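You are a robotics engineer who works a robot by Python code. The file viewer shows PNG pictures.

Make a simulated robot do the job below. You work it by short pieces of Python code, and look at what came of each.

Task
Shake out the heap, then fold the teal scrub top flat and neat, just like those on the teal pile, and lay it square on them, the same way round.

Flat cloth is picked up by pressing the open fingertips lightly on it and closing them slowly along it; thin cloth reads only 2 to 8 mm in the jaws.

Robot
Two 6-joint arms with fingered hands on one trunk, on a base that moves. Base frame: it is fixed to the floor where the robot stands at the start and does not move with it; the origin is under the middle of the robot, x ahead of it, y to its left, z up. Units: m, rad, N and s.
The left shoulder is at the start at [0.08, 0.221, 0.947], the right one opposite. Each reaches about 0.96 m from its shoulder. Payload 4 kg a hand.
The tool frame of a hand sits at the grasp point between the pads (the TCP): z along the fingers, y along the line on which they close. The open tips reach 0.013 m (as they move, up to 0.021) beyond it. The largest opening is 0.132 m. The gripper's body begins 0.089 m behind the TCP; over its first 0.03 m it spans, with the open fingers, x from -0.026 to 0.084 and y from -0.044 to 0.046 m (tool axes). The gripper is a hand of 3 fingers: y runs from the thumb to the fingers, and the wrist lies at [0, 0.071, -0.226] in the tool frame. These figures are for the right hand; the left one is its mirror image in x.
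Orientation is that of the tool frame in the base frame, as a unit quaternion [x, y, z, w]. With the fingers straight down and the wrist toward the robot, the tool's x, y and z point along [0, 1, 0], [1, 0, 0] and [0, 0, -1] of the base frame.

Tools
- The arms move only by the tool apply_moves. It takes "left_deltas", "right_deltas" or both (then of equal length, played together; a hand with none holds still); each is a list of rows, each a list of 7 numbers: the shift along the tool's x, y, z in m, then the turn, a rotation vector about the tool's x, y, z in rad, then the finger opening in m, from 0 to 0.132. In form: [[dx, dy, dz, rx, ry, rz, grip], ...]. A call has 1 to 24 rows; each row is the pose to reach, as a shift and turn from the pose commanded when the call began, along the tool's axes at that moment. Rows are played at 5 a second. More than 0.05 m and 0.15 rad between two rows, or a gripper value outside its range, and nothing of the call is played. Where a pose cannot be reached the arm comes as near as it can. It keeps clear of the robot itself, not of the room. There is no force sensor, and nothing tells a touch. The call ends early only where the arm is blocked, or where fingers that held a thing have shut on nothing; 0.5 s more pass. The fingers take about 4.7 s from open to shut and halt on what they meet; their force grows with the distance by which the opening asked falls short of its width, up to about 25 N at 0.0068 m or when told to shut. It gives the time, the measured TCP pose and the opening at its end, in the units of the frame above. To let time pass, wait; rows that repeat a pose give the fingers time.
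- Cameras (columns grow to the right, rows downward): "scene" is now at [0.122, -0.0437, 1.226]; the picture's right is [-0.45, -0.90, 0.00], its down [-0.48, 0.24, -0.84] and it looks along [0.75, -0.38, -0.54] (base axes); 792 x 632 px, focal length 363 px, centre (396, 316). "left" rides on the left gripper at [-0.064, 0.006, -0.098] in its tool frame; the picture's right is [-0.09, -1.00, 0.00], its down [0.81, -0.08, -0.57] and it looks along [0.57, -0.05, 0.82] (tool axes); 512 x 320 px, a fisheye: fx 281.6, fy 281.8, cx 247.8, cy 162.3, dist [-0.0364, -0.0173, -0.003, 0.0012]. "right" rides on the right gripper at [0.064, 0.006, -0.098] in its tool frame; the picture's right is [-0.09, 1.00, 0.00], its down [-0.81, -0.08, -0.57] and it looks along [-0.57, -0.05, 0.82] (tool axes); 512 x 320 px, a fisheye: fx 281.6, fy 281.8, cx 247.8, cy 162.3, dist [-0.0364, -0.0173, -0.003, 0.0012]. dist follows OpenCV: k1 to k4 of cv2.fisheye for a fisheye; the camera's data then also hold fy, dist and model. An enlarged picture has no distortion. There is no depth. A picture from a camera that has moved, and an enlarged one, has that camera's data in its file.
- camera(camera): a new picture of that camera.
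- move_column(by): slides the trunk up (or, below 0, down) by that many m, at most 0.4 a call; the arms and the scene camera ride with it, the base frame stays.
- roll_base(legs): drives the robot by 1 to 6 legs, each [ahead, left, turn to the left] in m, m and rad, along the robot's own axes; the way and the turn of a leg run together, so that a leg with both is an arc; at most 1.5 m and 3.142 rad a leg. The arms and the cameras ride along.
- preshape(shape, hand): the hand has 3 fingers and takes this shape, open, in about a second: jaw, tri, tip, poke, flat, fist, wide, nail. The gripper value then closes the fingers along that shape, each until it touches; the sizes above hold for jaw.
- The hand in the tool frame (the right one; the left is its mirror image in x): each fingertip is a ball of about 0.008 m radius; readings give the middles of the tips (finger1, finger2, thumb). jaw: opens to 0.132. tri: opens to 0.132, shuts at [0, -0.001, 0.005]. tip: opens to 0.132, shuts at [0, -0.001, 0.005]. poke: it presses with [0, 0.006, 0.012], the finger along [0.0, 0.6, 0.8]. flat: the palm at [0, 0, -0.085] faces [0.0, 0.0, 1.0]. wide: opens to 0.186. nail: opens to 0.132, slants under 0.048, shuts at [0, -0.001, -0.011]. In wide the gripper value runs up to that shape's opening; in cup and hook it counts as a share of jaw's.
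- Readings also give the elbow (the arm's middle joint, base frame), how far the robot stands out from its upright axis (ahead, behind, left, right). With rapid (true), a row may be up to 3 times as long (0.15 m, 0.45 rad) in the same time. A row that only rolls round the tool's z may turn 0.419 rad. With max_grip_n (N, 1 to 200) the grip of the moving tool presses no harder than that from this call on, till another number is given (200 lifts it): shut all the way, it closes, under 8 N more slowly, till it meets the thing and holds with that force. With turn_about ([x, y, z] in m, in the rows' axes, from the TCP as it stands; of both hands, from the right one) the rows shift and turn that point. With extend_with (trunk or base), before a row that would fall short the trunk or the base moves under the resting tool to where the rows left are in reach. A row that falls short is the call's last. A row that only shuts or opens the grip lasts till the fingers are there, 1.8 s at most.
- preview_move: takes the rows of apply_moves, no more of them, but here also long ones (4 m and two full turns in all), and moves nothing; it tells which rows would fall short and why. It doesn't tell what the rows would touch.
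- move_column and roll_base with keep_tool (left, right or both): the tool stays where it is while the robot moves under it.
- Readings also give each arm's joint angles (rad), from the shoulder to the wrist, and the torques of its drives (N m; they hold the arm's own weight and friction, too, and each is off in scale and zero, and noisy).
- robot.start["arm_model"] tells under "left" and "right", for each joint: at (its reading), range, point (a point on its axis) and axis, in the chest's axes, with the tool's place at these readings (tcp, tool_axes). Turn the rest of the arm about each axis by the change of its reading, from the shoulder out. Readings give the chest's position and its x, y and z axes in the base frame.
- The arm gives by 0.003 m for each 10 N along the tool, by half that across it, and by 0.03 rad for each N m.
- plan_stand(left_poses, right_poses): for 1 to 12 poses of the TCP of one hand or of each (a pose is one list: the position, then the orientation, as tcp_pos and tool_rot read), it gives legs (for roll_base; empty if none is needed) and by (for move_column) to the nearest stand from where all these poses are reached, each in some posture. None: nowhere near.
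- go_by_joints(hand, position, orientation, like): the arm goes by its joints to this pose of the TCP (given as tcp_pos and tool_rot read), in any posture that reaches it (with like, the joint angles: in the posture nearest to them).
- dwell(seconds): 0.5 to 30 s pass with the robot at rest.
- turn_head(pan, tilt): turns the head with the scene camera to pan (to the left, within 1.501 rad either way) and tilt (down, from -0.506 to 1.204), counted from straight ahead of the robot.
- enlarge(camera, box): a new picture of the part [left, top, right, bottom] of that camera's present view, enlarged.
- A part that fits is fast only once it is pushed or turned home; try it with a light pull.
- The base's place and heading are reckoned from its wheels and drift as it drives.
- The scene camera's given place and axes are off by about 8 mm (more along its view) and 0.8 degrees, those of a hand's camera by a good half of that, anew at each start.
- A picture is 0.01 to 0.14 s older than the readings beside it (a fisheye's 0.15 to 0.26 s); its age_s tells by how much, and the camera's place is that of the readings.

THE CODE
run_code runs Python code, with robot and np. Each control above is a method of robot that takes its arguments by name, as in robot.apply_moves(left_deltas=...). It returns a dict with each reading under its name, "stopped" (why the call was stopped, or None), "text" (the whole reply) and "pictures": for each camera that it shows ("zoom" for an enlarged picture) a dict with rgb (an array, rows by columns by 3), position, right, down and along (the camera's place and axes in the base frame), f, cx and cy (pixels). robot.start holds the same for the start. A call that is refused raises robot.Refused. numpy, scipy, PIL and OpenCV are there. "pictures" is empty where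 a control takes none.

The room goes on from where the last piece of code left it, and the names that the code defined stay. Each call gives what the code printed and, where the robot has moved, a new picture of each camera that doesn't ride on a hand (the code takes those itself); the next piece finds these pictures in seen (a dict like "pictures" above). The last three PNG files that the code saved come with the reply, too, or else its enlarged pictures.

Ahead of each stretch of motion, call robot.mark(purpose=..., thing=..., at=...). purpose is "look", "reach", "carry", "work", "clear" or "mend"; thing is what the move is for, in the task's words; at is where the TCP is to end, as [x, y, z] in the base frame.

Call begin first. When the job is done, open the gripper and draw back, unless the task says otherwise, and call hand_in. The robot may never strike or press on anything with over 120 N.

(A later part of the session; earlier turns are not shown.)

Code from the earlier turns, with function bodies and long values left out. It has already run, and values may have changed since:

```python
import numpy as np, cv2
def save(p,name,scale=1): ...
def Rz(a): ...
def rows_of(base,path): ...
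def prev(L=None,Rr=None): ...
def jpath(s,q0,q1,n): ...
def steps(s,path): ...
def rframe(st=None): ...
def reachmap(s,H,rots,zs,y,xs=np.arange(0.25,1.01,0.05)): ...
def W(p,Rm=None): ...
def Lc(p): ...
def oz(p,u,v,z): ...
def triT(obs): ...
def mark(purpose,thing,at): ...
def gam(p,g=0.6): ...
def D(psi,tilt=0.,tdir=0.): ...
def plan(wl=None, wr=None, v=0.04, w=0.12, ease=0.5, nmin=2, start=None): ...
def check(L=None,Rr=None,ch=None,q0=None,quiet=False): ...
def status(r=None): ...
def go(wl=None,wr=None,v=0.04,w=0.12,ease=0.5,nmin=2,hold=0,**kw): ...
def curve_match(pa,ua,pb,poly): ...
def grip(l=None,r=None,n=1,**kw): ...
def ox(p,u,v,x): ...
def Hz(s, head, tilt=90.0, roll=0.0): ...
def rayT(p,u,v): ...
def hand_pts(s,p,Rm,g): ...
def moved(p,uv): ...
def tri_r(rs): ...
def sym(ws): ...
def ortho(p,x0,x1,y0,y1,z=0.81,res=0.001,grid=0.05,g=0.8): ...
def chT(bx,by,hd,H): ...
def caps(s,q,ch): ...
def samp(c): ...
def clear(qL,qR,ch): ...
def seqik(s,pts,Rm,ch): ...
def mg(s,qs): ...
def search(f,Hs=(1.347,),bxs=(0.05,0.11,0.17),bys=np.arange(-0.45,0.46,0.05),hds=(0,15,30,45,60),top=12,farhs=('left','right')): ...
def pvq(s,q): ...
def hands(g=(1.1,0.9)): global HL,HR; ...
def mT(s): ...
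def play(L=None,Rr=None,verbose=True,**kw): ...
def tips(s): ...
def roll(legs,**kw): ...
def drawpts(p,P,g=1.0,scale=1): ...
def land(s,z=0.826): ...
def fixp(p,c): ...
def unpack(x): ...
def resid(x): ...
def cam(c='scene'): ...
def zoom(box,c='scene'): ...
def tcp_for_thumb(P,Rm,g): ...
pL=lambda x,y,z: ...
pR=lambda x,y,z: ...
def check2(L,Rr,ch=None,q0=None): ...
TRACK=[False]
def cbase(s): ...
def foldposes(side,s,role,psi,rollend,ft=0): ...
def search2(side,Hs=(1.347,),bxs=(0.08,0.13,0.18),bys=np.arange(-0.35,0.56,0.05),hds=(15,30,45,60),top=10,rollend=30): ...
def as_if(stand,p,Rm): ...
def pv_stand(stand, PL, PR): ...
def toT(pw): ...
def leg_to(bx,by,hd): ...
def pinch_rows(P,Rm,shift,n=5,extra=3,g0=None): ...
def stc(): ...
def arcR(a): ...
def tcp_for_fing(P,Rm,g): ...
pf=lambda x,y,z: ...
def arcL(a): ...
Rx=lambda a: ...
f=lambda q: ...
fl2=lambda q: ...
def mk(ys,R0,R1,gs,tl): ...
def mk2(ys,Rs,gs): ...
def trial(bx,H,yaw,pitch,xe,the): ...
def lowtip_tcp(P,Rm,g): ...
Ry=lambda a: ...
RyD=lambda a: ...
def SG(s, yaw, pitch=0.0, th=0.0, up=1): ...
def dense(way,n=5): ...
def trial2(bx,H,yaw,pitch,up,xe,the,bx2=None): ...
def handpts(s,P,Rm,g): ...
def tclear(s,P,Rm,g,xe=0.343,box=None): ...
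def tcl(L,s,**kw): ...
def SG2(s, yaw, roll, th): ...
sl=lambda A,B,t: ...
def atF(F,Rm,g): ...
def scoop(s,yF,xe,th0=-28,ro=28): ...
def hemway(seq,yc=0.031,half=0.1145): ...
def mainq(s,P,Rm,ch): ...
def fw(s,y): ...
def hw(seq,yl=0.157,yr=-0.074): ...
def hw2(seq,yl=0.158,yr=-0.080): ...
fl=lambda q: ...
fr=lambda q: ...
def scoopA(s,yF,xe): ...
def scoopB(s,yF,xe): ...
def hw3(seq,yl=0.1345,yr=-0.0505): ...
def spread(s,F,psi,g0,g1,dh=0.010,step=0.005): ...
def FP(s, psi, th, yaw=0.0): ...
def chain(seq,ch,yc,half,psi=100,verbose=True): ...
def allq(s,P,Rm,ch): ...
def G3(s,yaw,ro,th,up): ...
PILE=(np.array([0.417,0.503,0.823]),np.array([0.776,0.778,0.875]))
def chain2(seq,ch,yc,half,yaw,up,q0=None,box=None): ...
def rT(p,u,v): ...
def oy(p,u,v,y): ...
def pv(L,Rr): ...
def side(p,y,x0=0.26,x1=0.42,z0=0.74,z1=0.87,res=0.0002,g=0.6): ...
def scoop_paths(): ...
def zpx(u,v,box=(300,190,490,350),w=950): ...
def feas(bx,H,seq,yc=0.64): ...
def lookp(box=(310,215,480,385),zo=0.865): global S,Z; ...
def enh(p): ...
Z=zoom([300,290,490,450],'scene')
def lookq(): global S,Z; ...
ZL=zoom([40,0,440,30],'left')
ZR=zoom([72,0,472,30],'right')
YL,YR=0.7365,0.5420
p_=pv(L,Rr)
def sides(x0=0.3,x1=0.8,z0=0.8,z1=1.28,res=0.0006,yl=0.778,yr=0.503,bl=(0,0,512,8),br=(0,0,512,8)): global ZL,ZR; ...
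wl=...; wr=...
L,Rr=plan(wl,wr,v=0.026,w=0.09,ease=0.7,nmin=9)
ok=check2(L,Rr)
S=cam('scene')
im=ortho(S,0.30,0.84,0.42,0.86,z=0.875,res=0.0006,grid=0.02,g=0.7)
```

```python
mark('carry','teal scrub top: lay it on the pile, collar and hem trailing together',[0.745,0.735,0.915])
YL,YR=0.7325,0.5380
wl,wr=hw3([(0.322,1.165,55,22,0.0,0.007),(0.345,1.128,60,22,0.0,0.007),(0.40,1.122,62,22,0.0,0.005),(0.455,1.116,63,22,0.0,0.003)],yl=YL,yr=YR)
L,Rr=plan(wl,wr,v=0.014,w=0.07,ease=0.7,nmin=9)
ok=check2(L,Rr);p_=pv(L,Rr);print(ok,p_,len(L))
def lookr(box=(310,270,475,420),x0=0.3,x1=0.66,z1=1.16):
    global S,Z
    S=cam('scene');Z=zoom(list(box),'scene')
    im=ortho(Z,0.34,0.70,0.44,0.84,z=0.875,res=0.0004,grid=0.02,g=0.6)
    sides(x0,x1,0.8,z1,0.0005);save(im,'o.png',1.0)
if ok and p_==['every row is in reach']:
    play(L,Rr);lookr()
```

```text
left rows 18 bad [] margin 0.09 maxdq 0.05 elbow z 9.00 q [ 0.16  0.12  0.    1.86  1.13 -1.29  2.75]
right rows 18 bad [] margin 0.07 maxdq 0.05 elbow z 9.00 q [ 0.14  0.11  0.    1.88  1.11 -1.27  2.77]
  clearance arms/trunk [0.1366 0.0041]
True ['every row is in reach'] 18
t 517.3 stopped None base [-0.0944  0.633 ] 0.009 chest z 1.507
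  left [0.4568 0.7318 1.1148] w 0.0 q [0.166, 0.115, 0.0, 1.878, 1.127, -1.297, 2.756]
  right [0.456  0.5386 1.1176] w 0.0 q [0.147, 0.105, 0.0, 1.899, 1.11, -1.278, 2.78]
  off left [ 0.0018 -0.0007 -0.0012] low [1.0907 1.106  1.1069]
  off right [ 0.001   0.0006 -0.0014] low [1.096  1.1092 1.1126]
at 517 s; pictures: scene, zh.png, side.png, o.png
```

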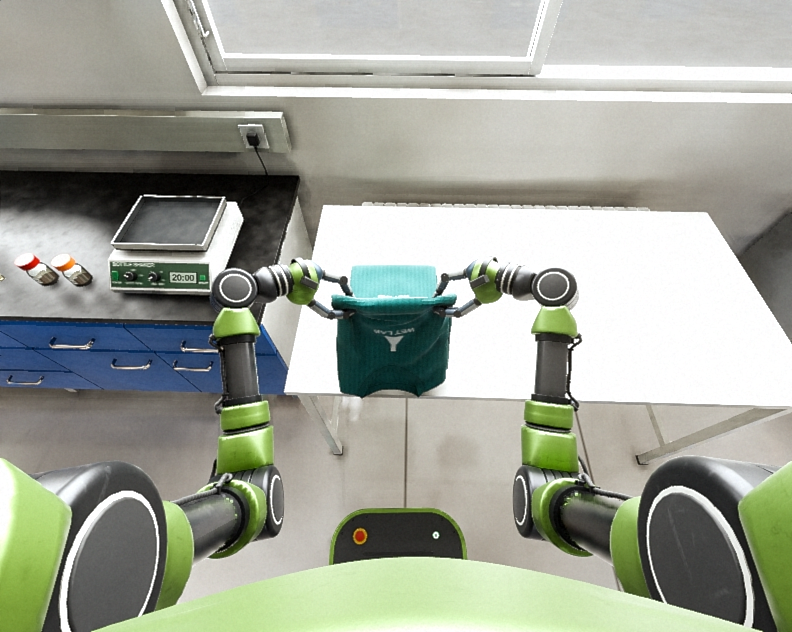

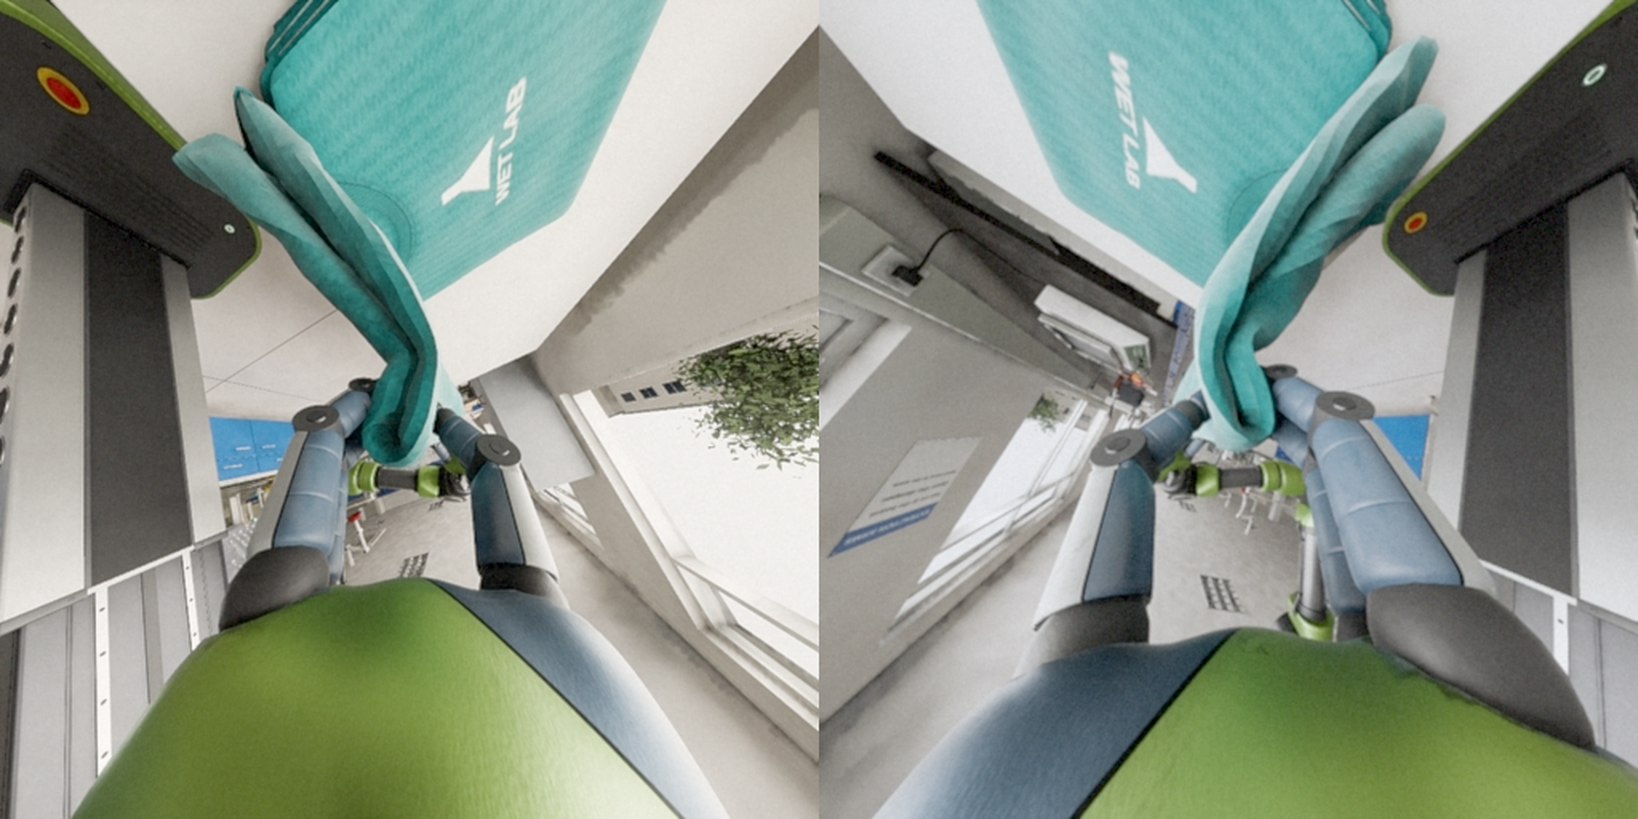

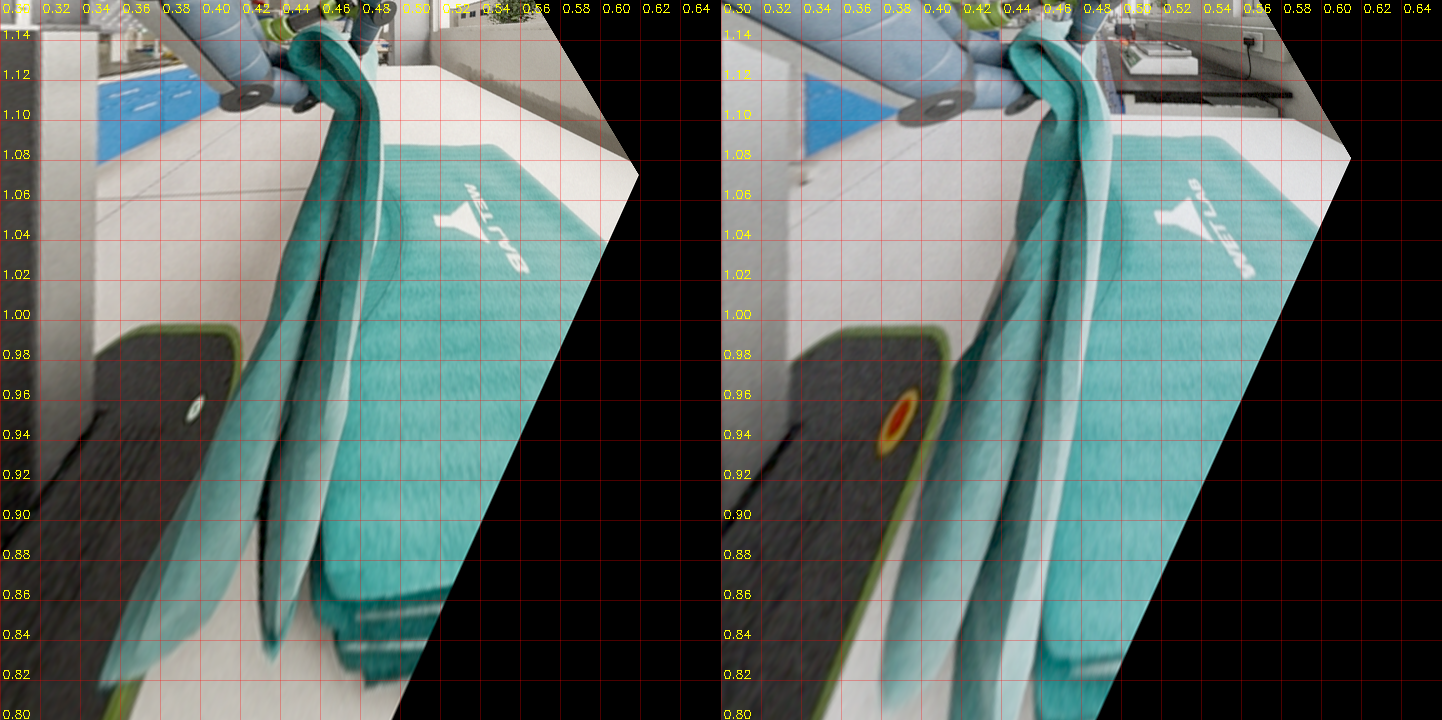

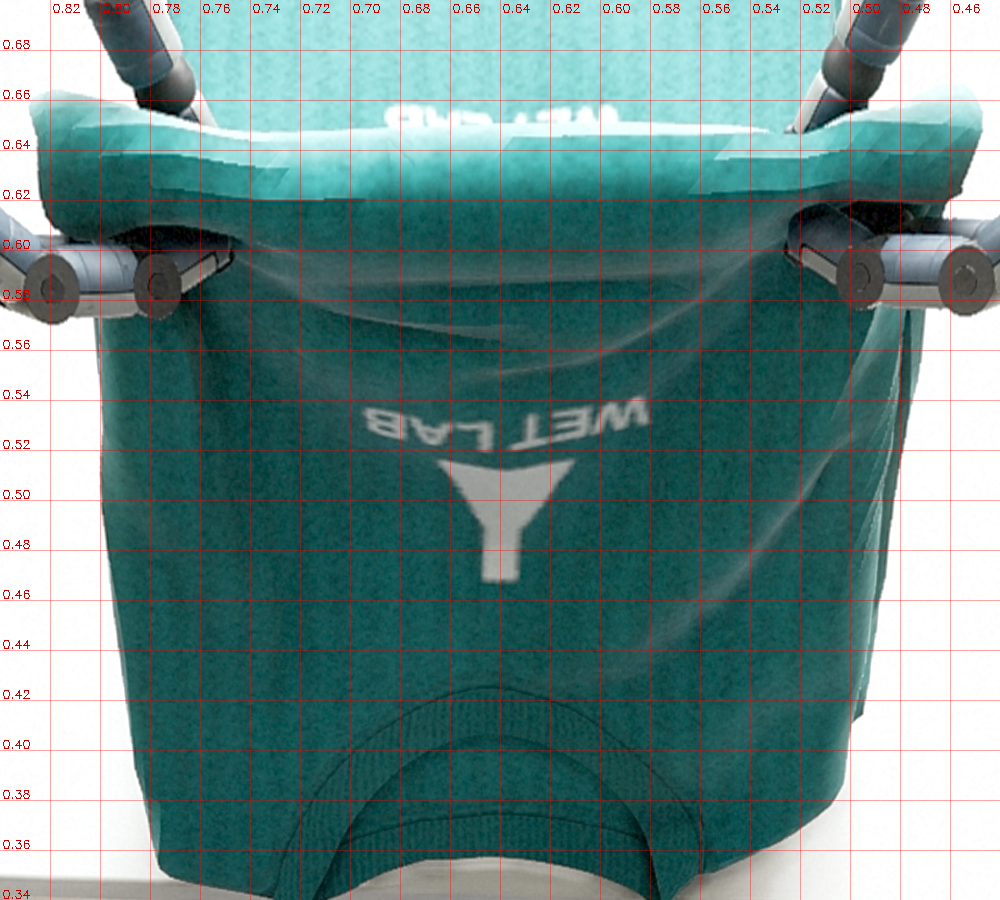

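```python
YL,YR=0.7345,0.5400
wl,wr=hw3([(0.51,1.118,63,22,0.0,0.002),(0.56,1.098,66,22,0.001,0.001),(0.615,1.048,72,21,0.002,0.0)],yl=YL,yr=YR)
L,Rr=plan(wl,wr,v=0.014,w=0.07,ease=0.7,nmin=9)
ok=check2(L,Rr);p_=pv(L,Rr);print(ok,p_,len(L))
def lookr(box=(310,260,475,410),x0=0.34,x1=0.70,z1=1.10):
    global S,Z
    S=cam('scene');Z=zoom(list(box),'scene')
    im=ortho(Z,0.36,0.72,0.44,0.84,z=0.875,res=0.0004,grid=0.02,g=0.6)
    sides(x0,x1,0.8,z1,0.00045);save(im,'o.png',1.0)
if ok and p_==['every row is in reach']:
    play(L,Rr);lookr()
```

```text
left rows 15 bad [] margin 0.25 maxdq 0.09 elbow z 9.00 q [ 0.12  0.6   0.    0.99  1.18 -1.13  2.53]
right rows 15 bad [] margin 0.23 maxdq 0.09 elbow z 9.00 q [ 0.1   0.59  0.    1.    1.17 -1.11  2.55]
  clearance arms/trunk [0.1357 0.0386]
True ['every row is in reach'] 15
t 521.0 stopped None base [-0.0944  0.633 ] 0.009 chest z 1.507
  left [0.615  0.7345 1.0487] w 0.0 q [0.119, 0.583, 0.0, 1.019, 1.168, -1.148, 2.543]
  right [0.6169 0.539  1.0486] w 0.0 q [0.099, 0.569, 0.0, 1.045, 1.147, -1.119, 2.574]
  off left [ 0.     -0.      0.0007] low [1.0252 1.0421 1.0396]
  off right [-0.0001 -0.001   0.0006] low [1.027  1.0413 1.042 ]
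at 521 s; pictures: scene, zh.png, side.png, o.png
```

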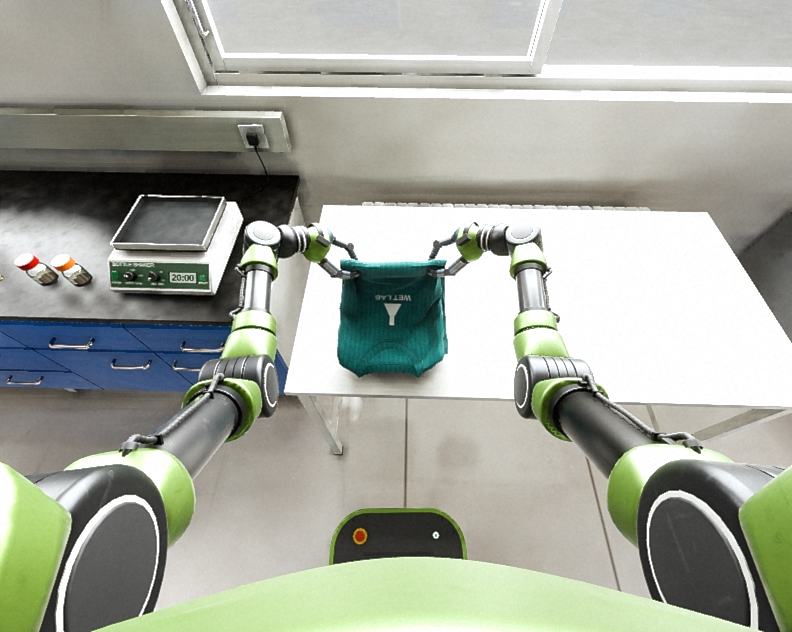

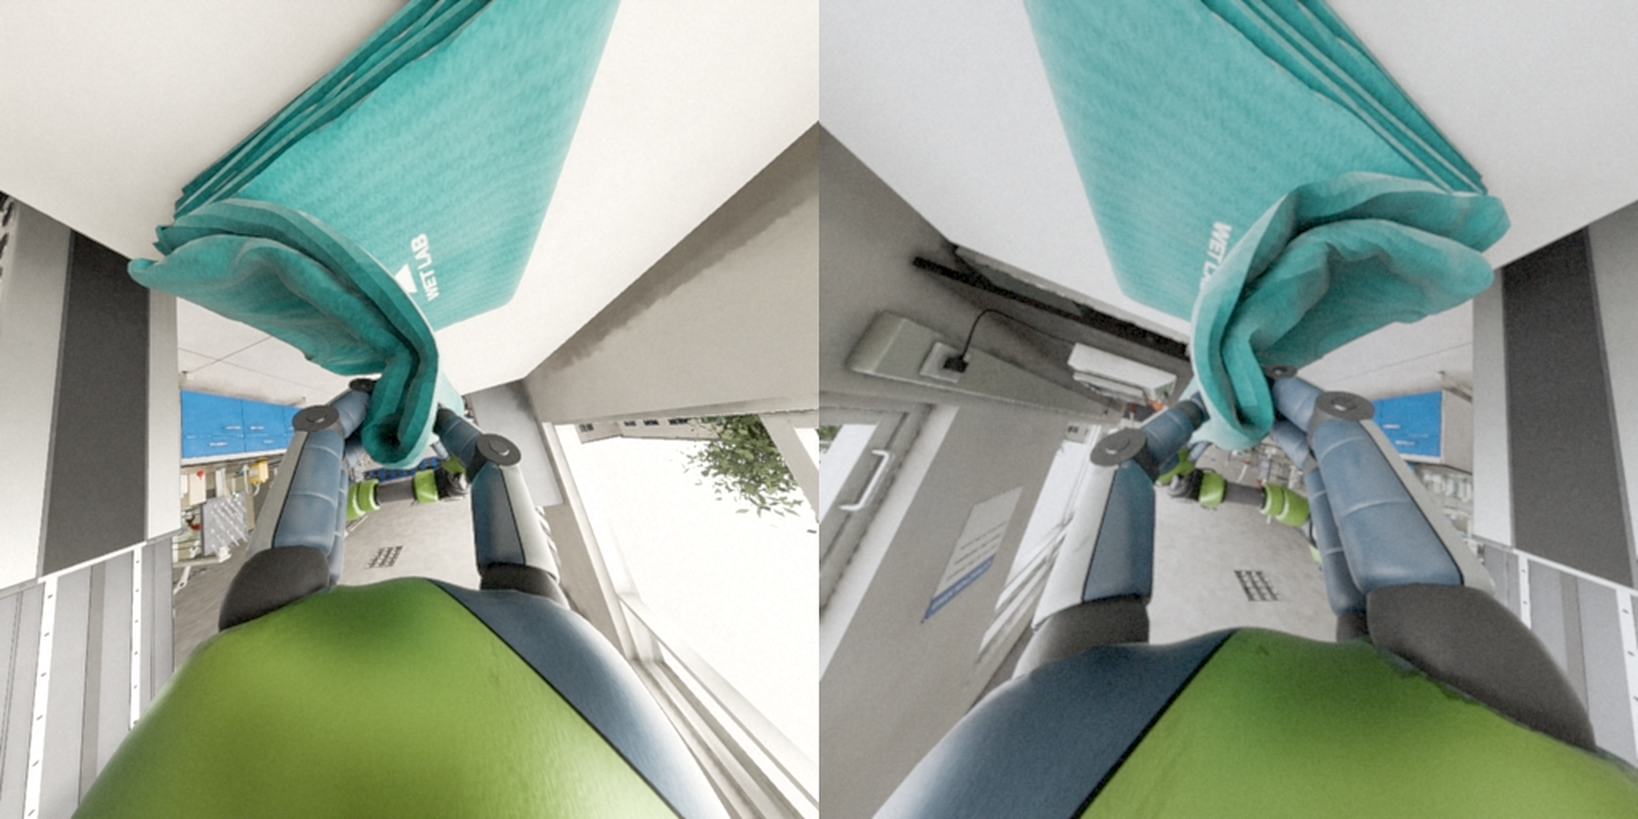

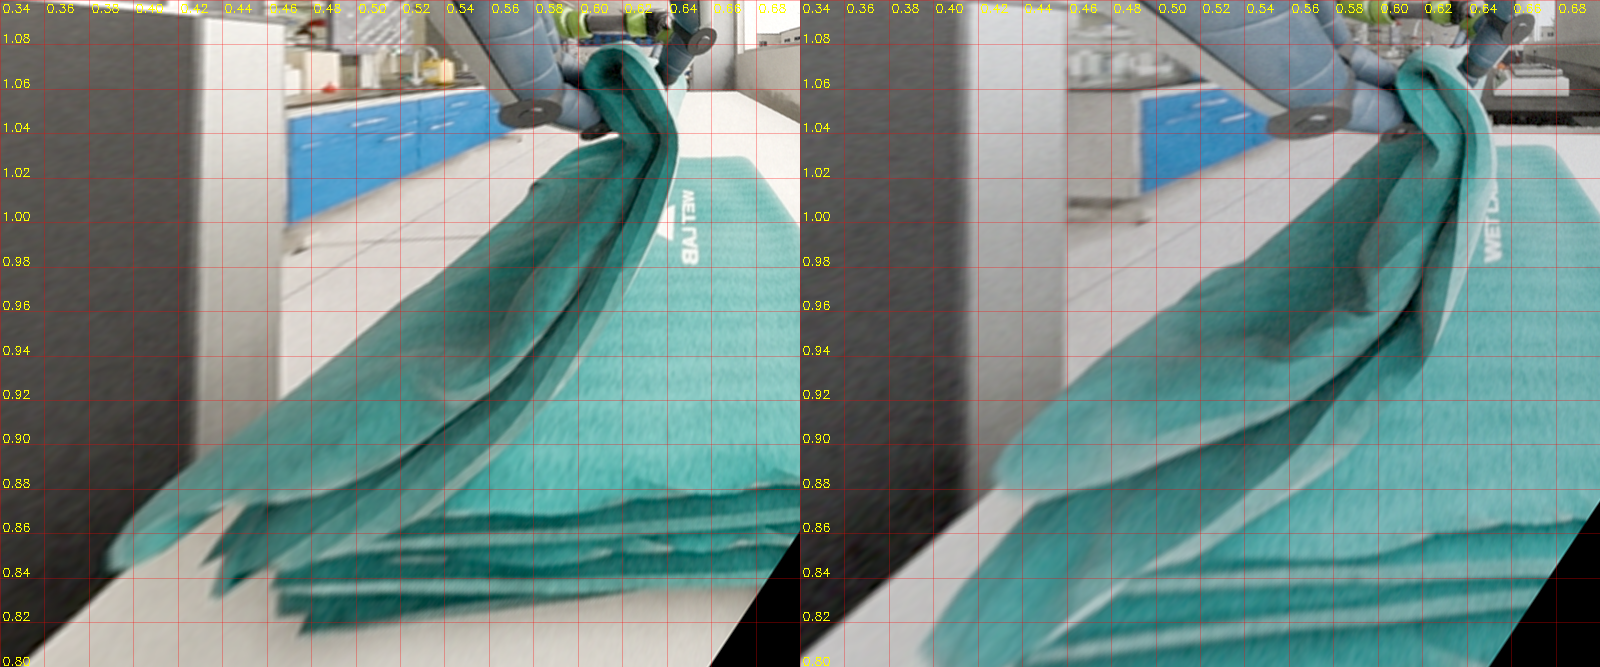

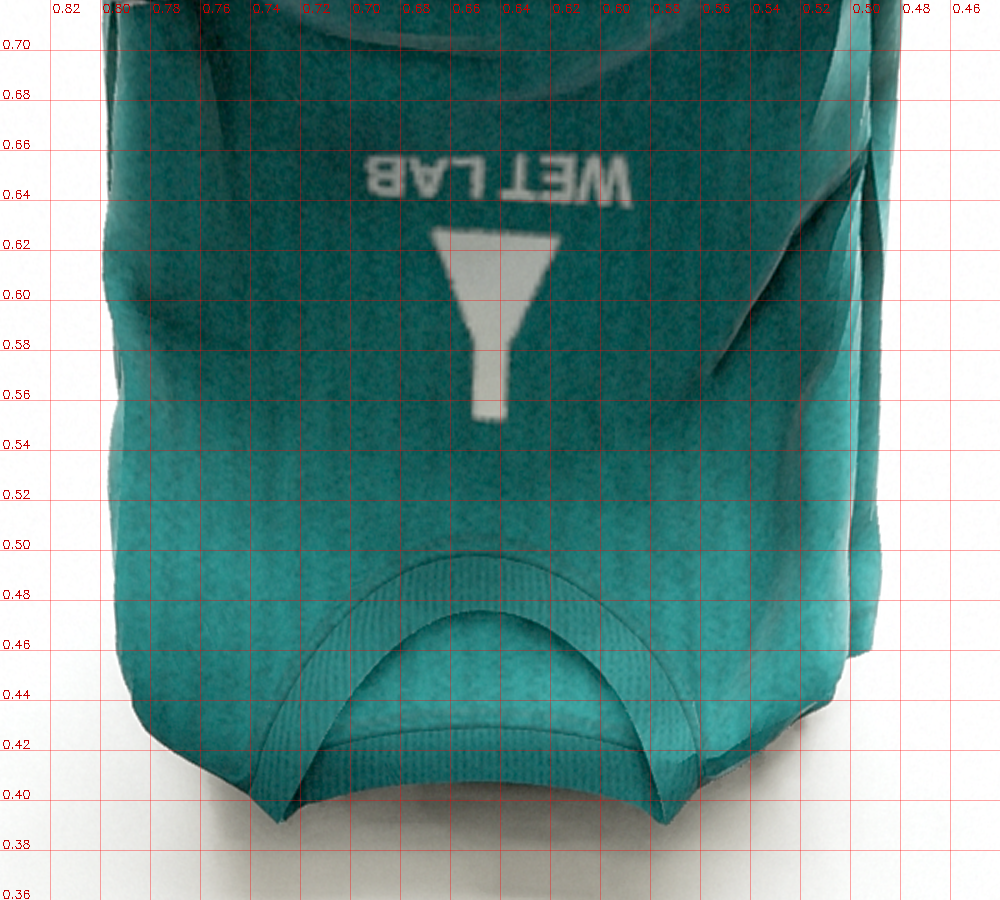

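```python
roll([leg_to(0.125,0.625,0)],keep_tool='both');TRACK[0]=False
def lookq(x0=0.42,x1=0.82,z1=1.08):
    global S,Z
    S=cam('scene')
    Z=zoom([300,300,490,490],'scene')
    im=ortho(Z,0.36,0.84,0.42,0.86,z=0.885,res=0.0005,grid=0.02,g=0.7)
    sides(x0,x1,0.8,z1,0.00048);save(im,'o.png',1.1)
lookq()
```

```text
t 526.2 stopped None base [0.1314 0.6175] -0.004 chest z 1.507
  left [0.6136 0.7359 1.0492] w 0.0 q [0.229, -0.03, 0.0, 1.873, 1.121, -1.34, 2.731]
  right [0.6154 0.5397 1.0487] w 0.0 q [0.12, -0.042, 0.0, 1.888, 1.072, -1.248, 2.786]
at 526 s; pictures: scene, zh.png, side.png, o.png
```

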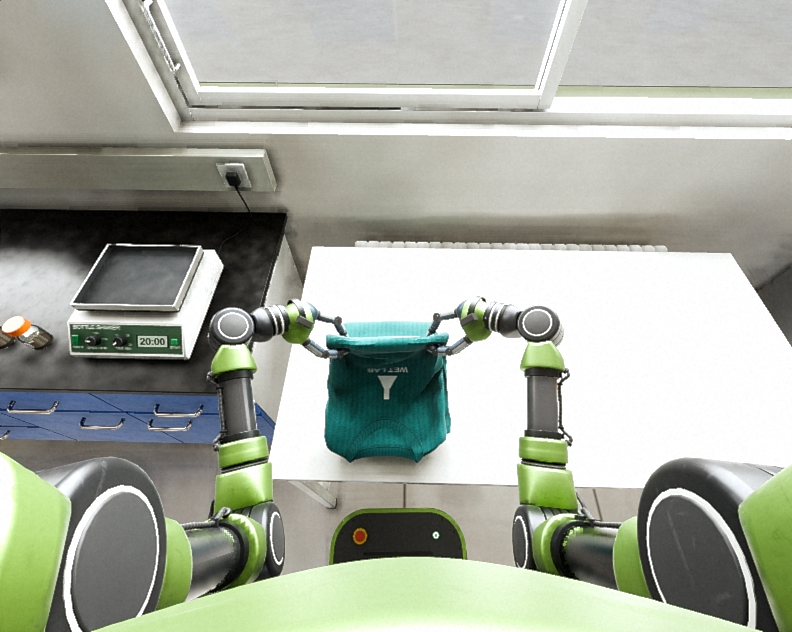

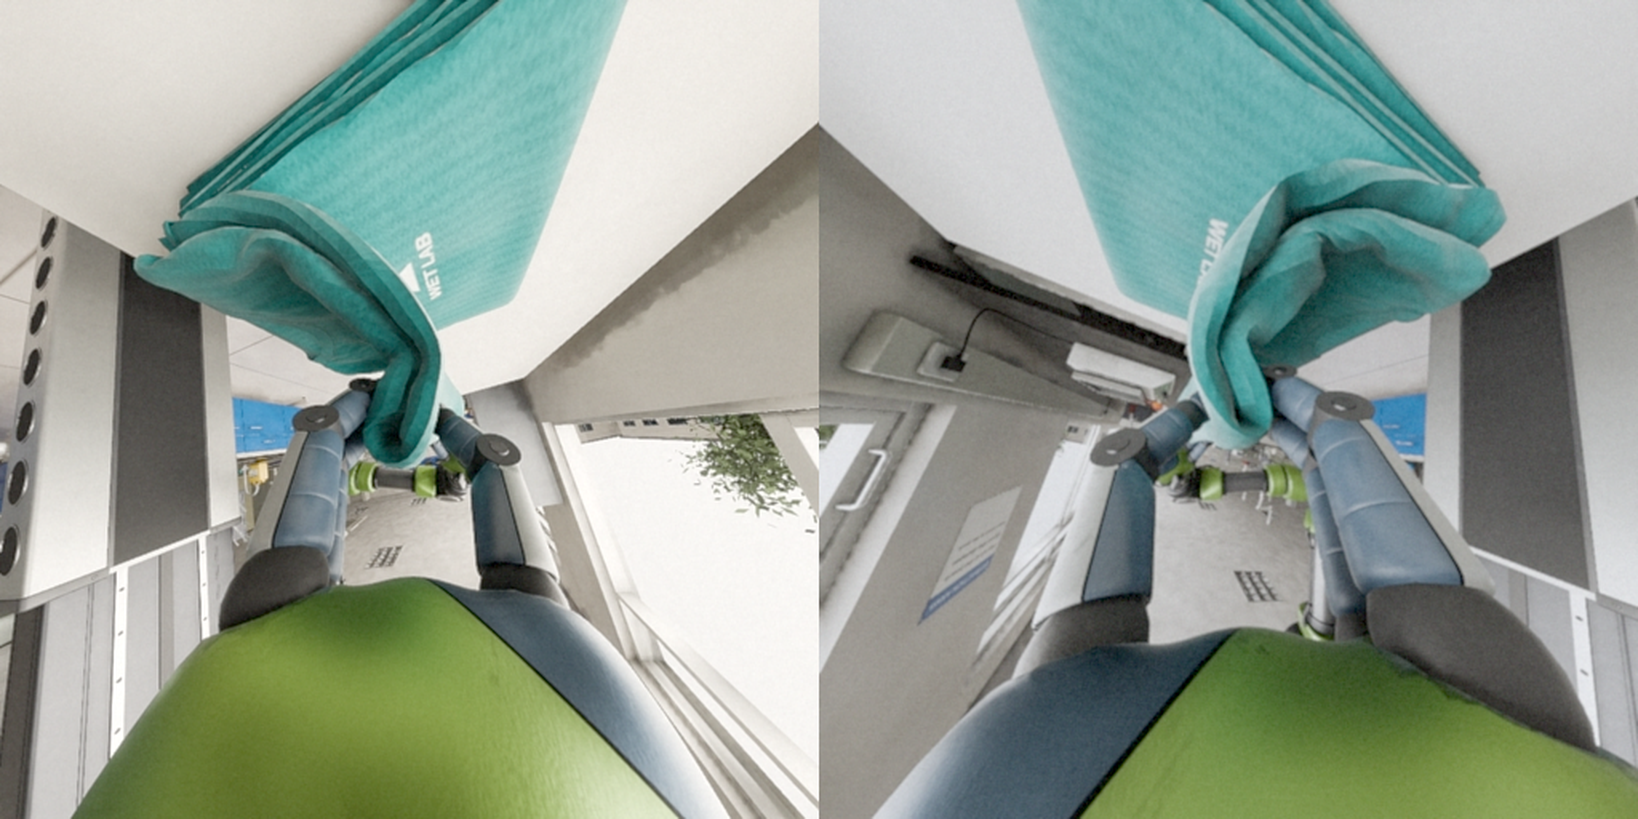

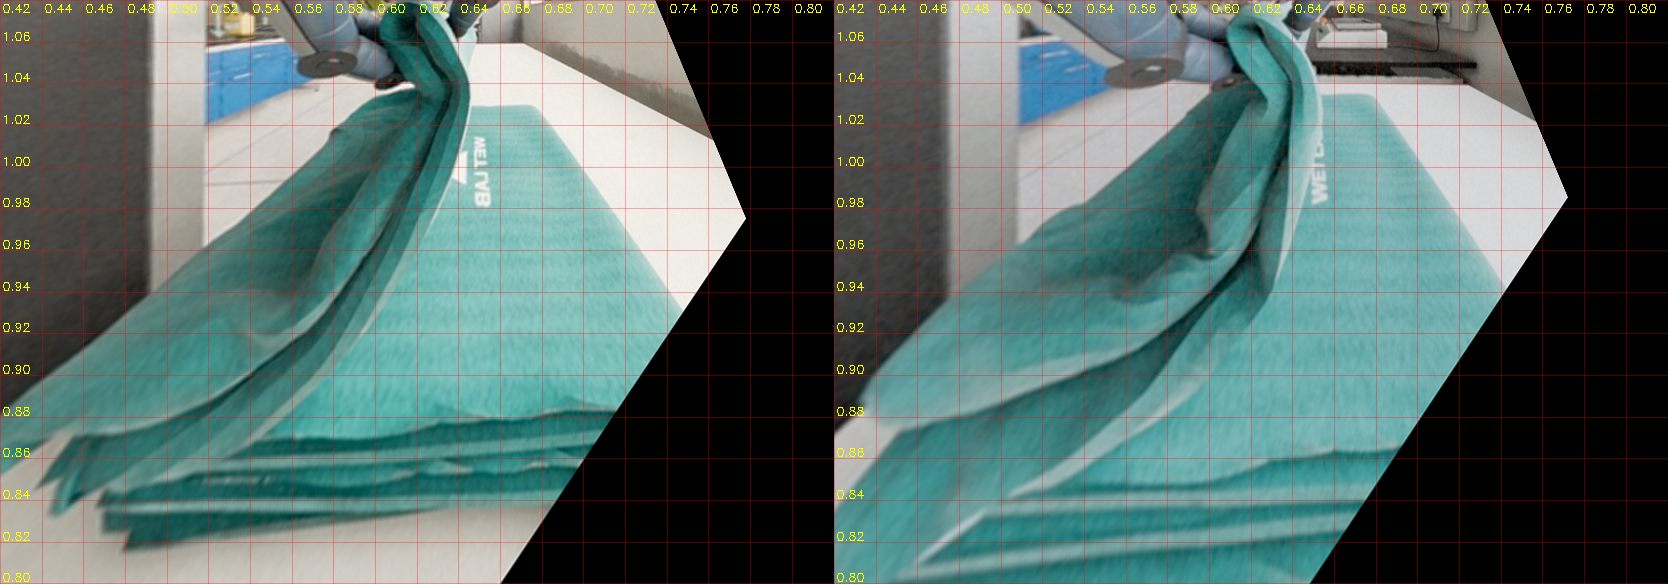

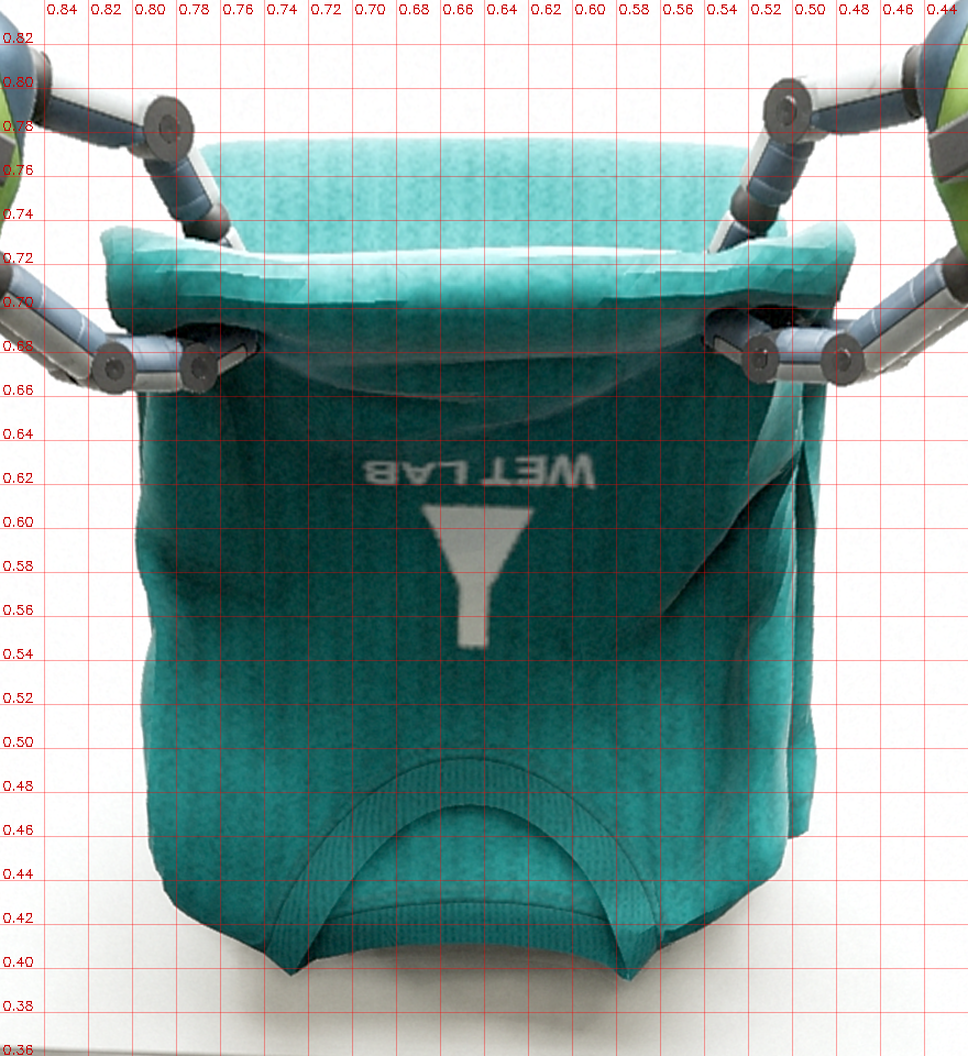

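```python
YL,YR=0.7350,0.5400
wl,wr=hw3([(0.662,1.005,82,20,0.002,0.0),(0.703,0.96,93,18,0.003,0.0),(0.727,0.935,100,16,0.003,0.0)],yl=YL,yr=YR)
L,Rr=plan(wl,wr,v=0.014,w=0.07,ease=0.6,nmin=9)
ok=check2(L,Rr);p_=pv(L,Rr);print(ok,p_,len(L),tcl(L,'left',box=PILE),tcl(L,'left'))
def lookq(x0=0.42,x1=0.82,z1=0.99):
    global S,Z,ZL,ZR
    S=cam('scene')
    Z=zoom([300,300,490,490],'scene')
    im=ortho(Z,0.36,0.84,0.42,0.86,z=0.89,res=0.0005,grid=0.02,g=0.7)
    ZL=zoom([0,0,400,20],'left');ZR=zoom([112,0,512,20],'right')
    save(np.hstack([gam(ZL,0.65),gam(ZR,0.6)]),'zh.png',1.6)
    save(np.vstack([side(ZL,0.778,x0,x1,0.82,z1,0.0003,g=0.65),side(ZR,0.503,x0,x1,0.82,z1,0.0003,g=0.6)]),'side.png',1.0)
    save(im,'o.png',1.1)
if ok and p_==['every row is in reach']:
    play(L,Rr);lookq()
```

```text
left rows 13 bad [] margin 0.19 maxdq 0.10 elbow z 1.13 q [ 0.15  0.48  0.    0.87  1.01 -1.19  2.81]
right rows 13 bad [] margin 0.15 maxdq 0.11 elbow z 1.13 q [ 0.08  0.48  0.    0.87  1.01 -1.14  2.85]
  clearance arms/trunk [0.1376 0.0199]
True ['every row is in reach'] 13 ((0.0409, 12), 12) ((0.0848, 5), 12)
t 529.9 stopped None base [0.1313 0.6175] -0.004 chest z 1.507
  left [0.7273 0.7343 0.9348] w 0.0 q [0.154, 0.463, 0.0, 0.909, 1.002, -1.206, 2.822]
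  right [0.7301 0.5398 0.9347] w 0.0 q [0.082, 0.461, 0.0, 0.909, 1.007, -1.148, 2.861]
  off left [ 0.0003 -0.0007 -0.0002] low [0.9157 0.9348 0.9229]
  off right [ 0.0001 -0.0002 -0.0003] low [0.9152 0.9334 0.923 ]
at 530 s; pictures: scene, zh.png, side.png, o.png
```

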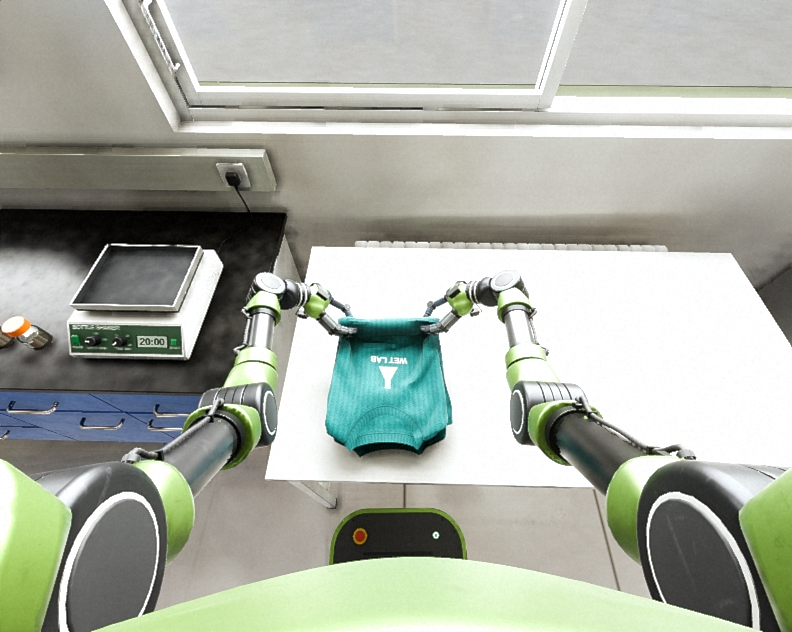

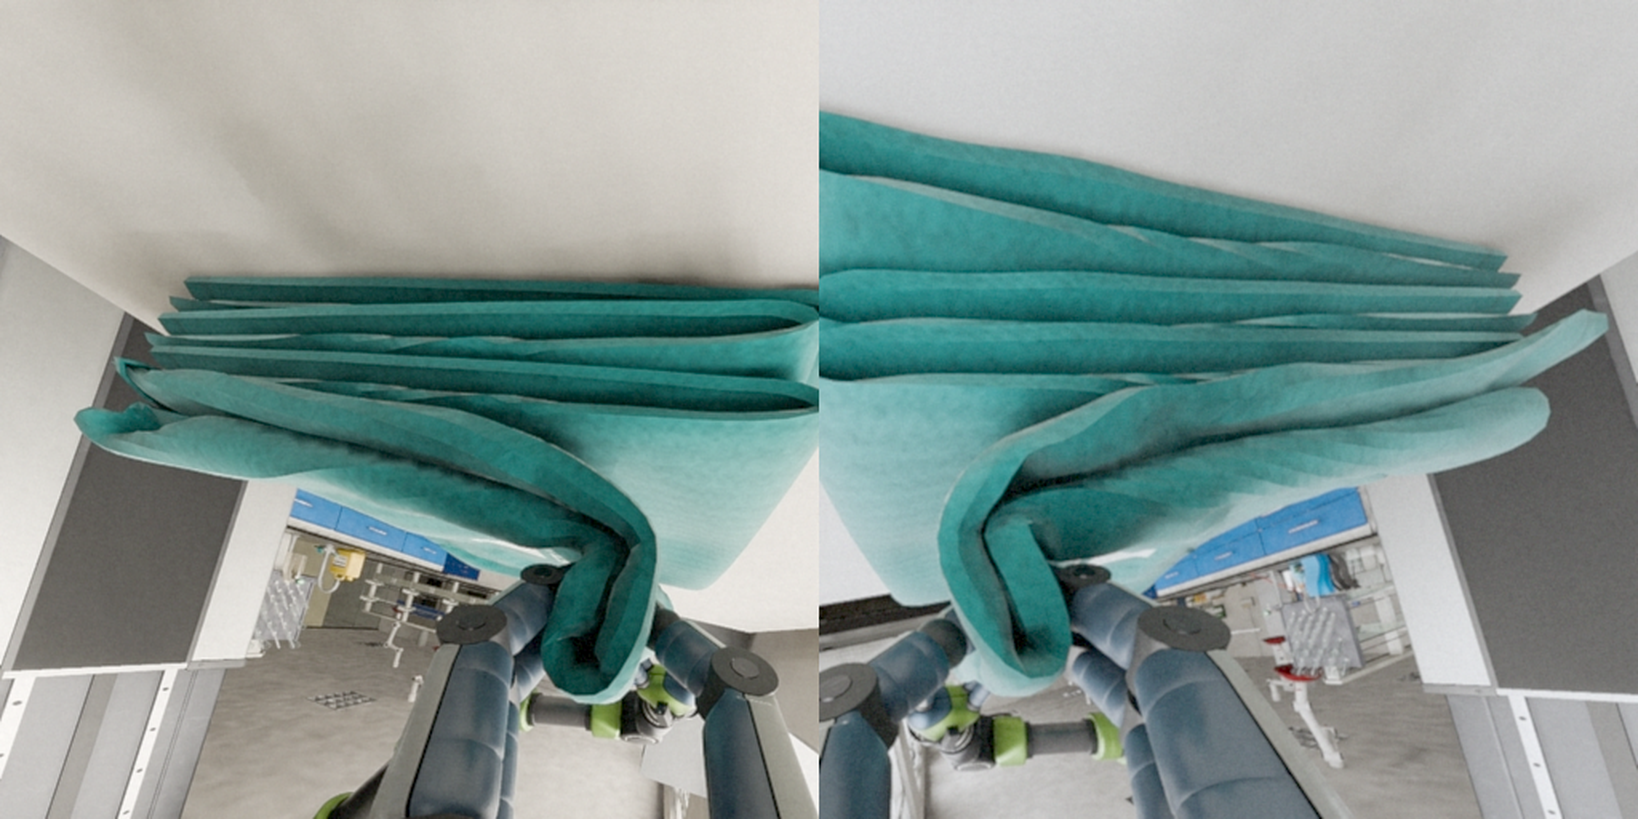

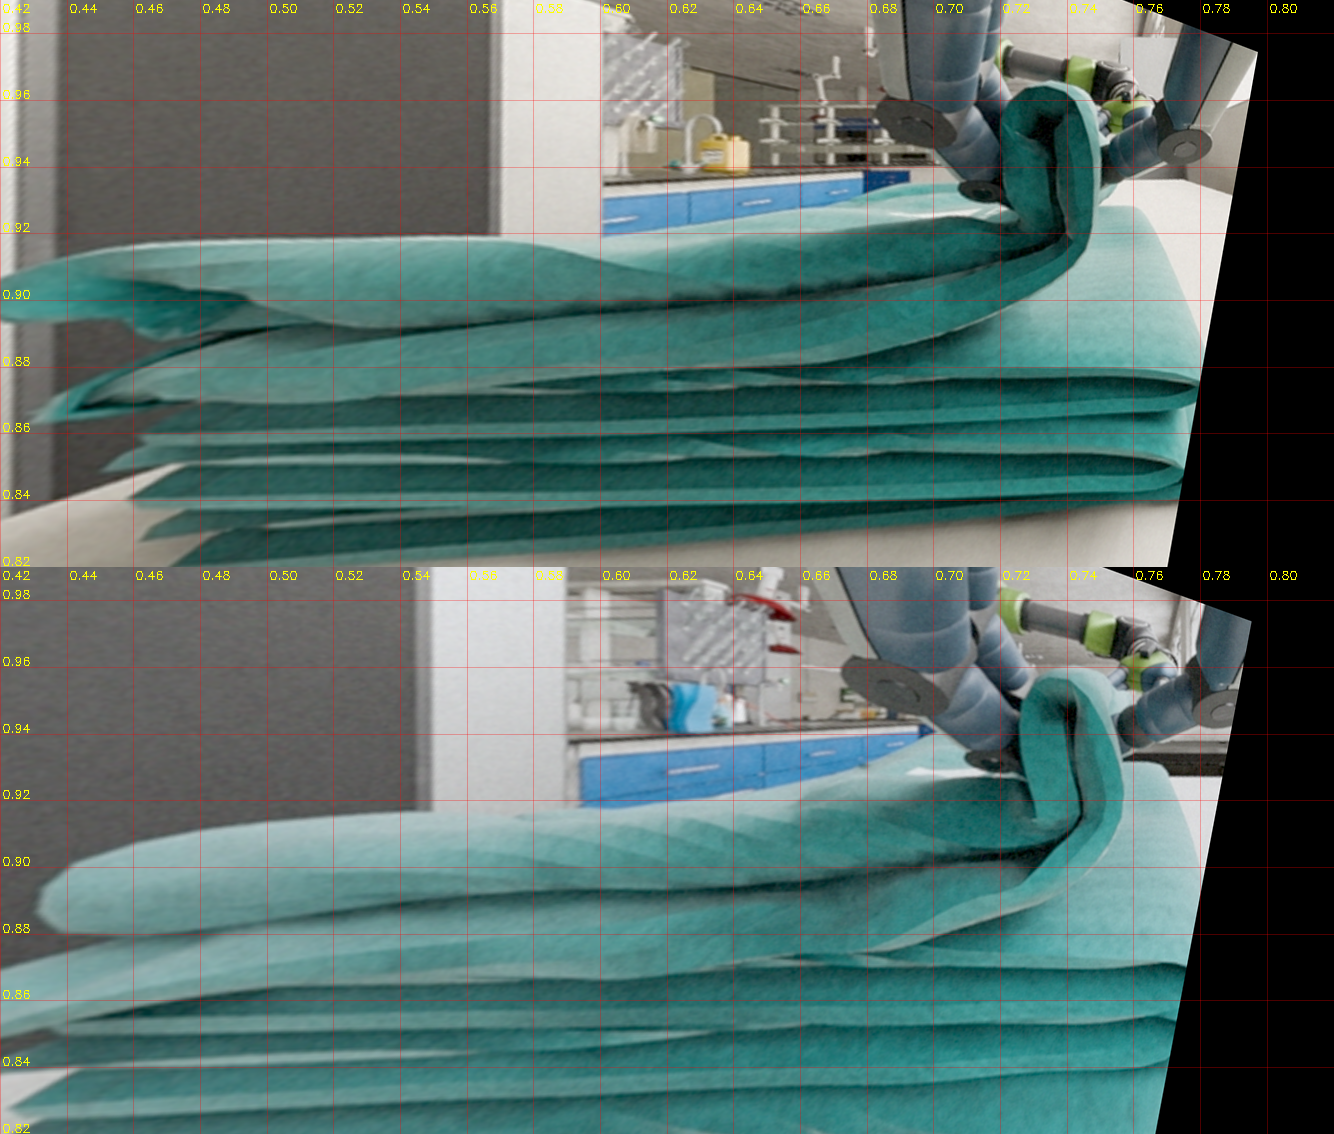

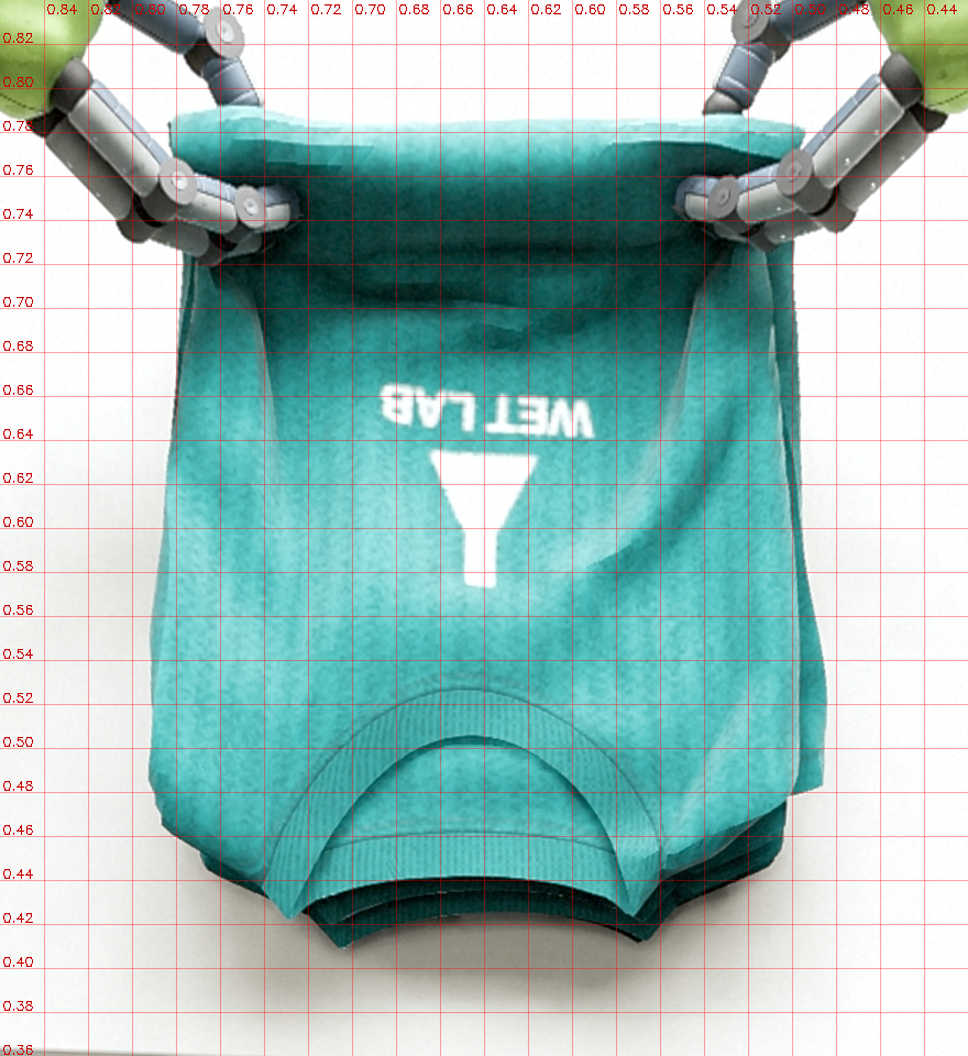

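```python
paths={}
for s,sg,y,dx in (('left',1,0.7350,0.0),('right',-1,0.5400,0.003)):
    R1=SG2(s,50,13,106)
    P1=np.array([0.738+dx,y,0.917])
    kw={'wl' if s=='left' else 'wr':[(P1,R1,0.0)]}
    b=plan(**kw,v=0.007,w=0.05,nmin=4);b=b[0] or b[1]
    c=[(*W(P1+np.array([0.014,0,0.002])*min(1,(i+1)/6),R1),min(0.05,0.012+0.0055*i)) for i in range(8)]
    paths[s]=b+c
L,Rr=paths['left'],paths['right']
ok=check2(L,Rr);p_=pv(L,Rr);print(ok,p_,len(L),len(Rr),tcl(L,'left',box=PILE),tcl(L,'left'),tcl(Rr,'right',box=PILE),tcl(Rr,'right'))
```

```text
left rows 12 bad [] margin 0.17 maxdq 0.07 elbow z 1.19 q [ 0.14  0.67  0.    0.5   1.02 -1.09  2.77]
right rows 12 bad [] margin 0.13 maxdq 0.07 elbow z 1.19 q [ 0.07  0.67  0.    0.5   1.03 -1.04  2.81]
  clearance arms/trunk [0.1386 0.0688]
True ['every row is in reach'] 12 12 ((0.024, 12), 3) ((0.0638, 5), 3) ((0.024, 8), 3) ((0.0638, 5), 3)
at 530 s; pictures: scene
```

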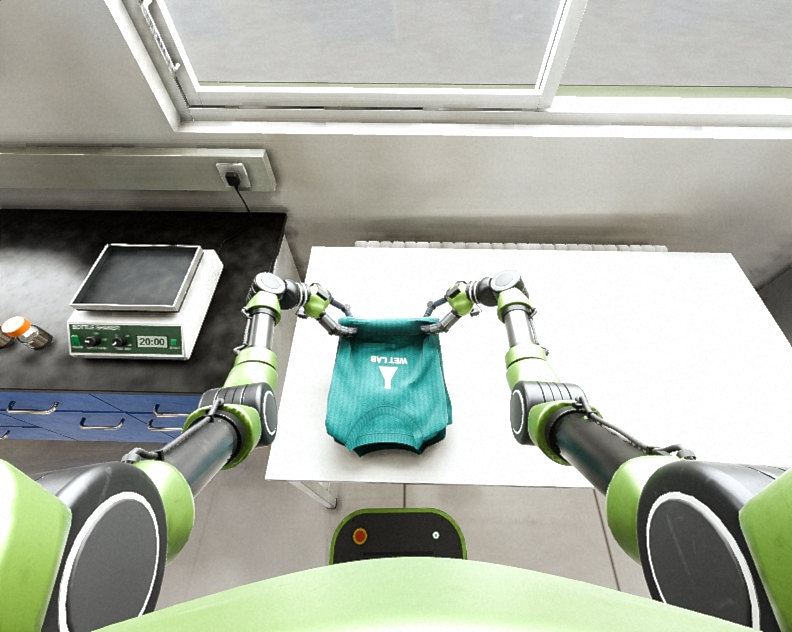

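```python
mark('clear','teal scrub top: let go of the fold end',[0.752,0.735,0.92])
play(L,Rr);lookq()
```

```text
t 533.7 stopped None base [0.1314 0.6175] -0.004 chest z 1.507
  left [0.7524 0.7359 0.9192] w 0.0507 q [0.147, 0.656, 0.0, 0.525, 1.014, -1.114, 2.786]
  right [0.7551 0.5407 0.9189] w 0.0495 q [0.073, 0.637, 0.0, 0.564, 1.009, -1.061, 2.84]
  off left [0.0004 0.0009 0.0002] low [0.9079 0.9271 0.8995]
  off right [ 0.0001  0.0007 -0.0001] low [0.9077 0.926  0.8989]
at 534 s; pictures: scene, zh.png, side.png, o.png
```

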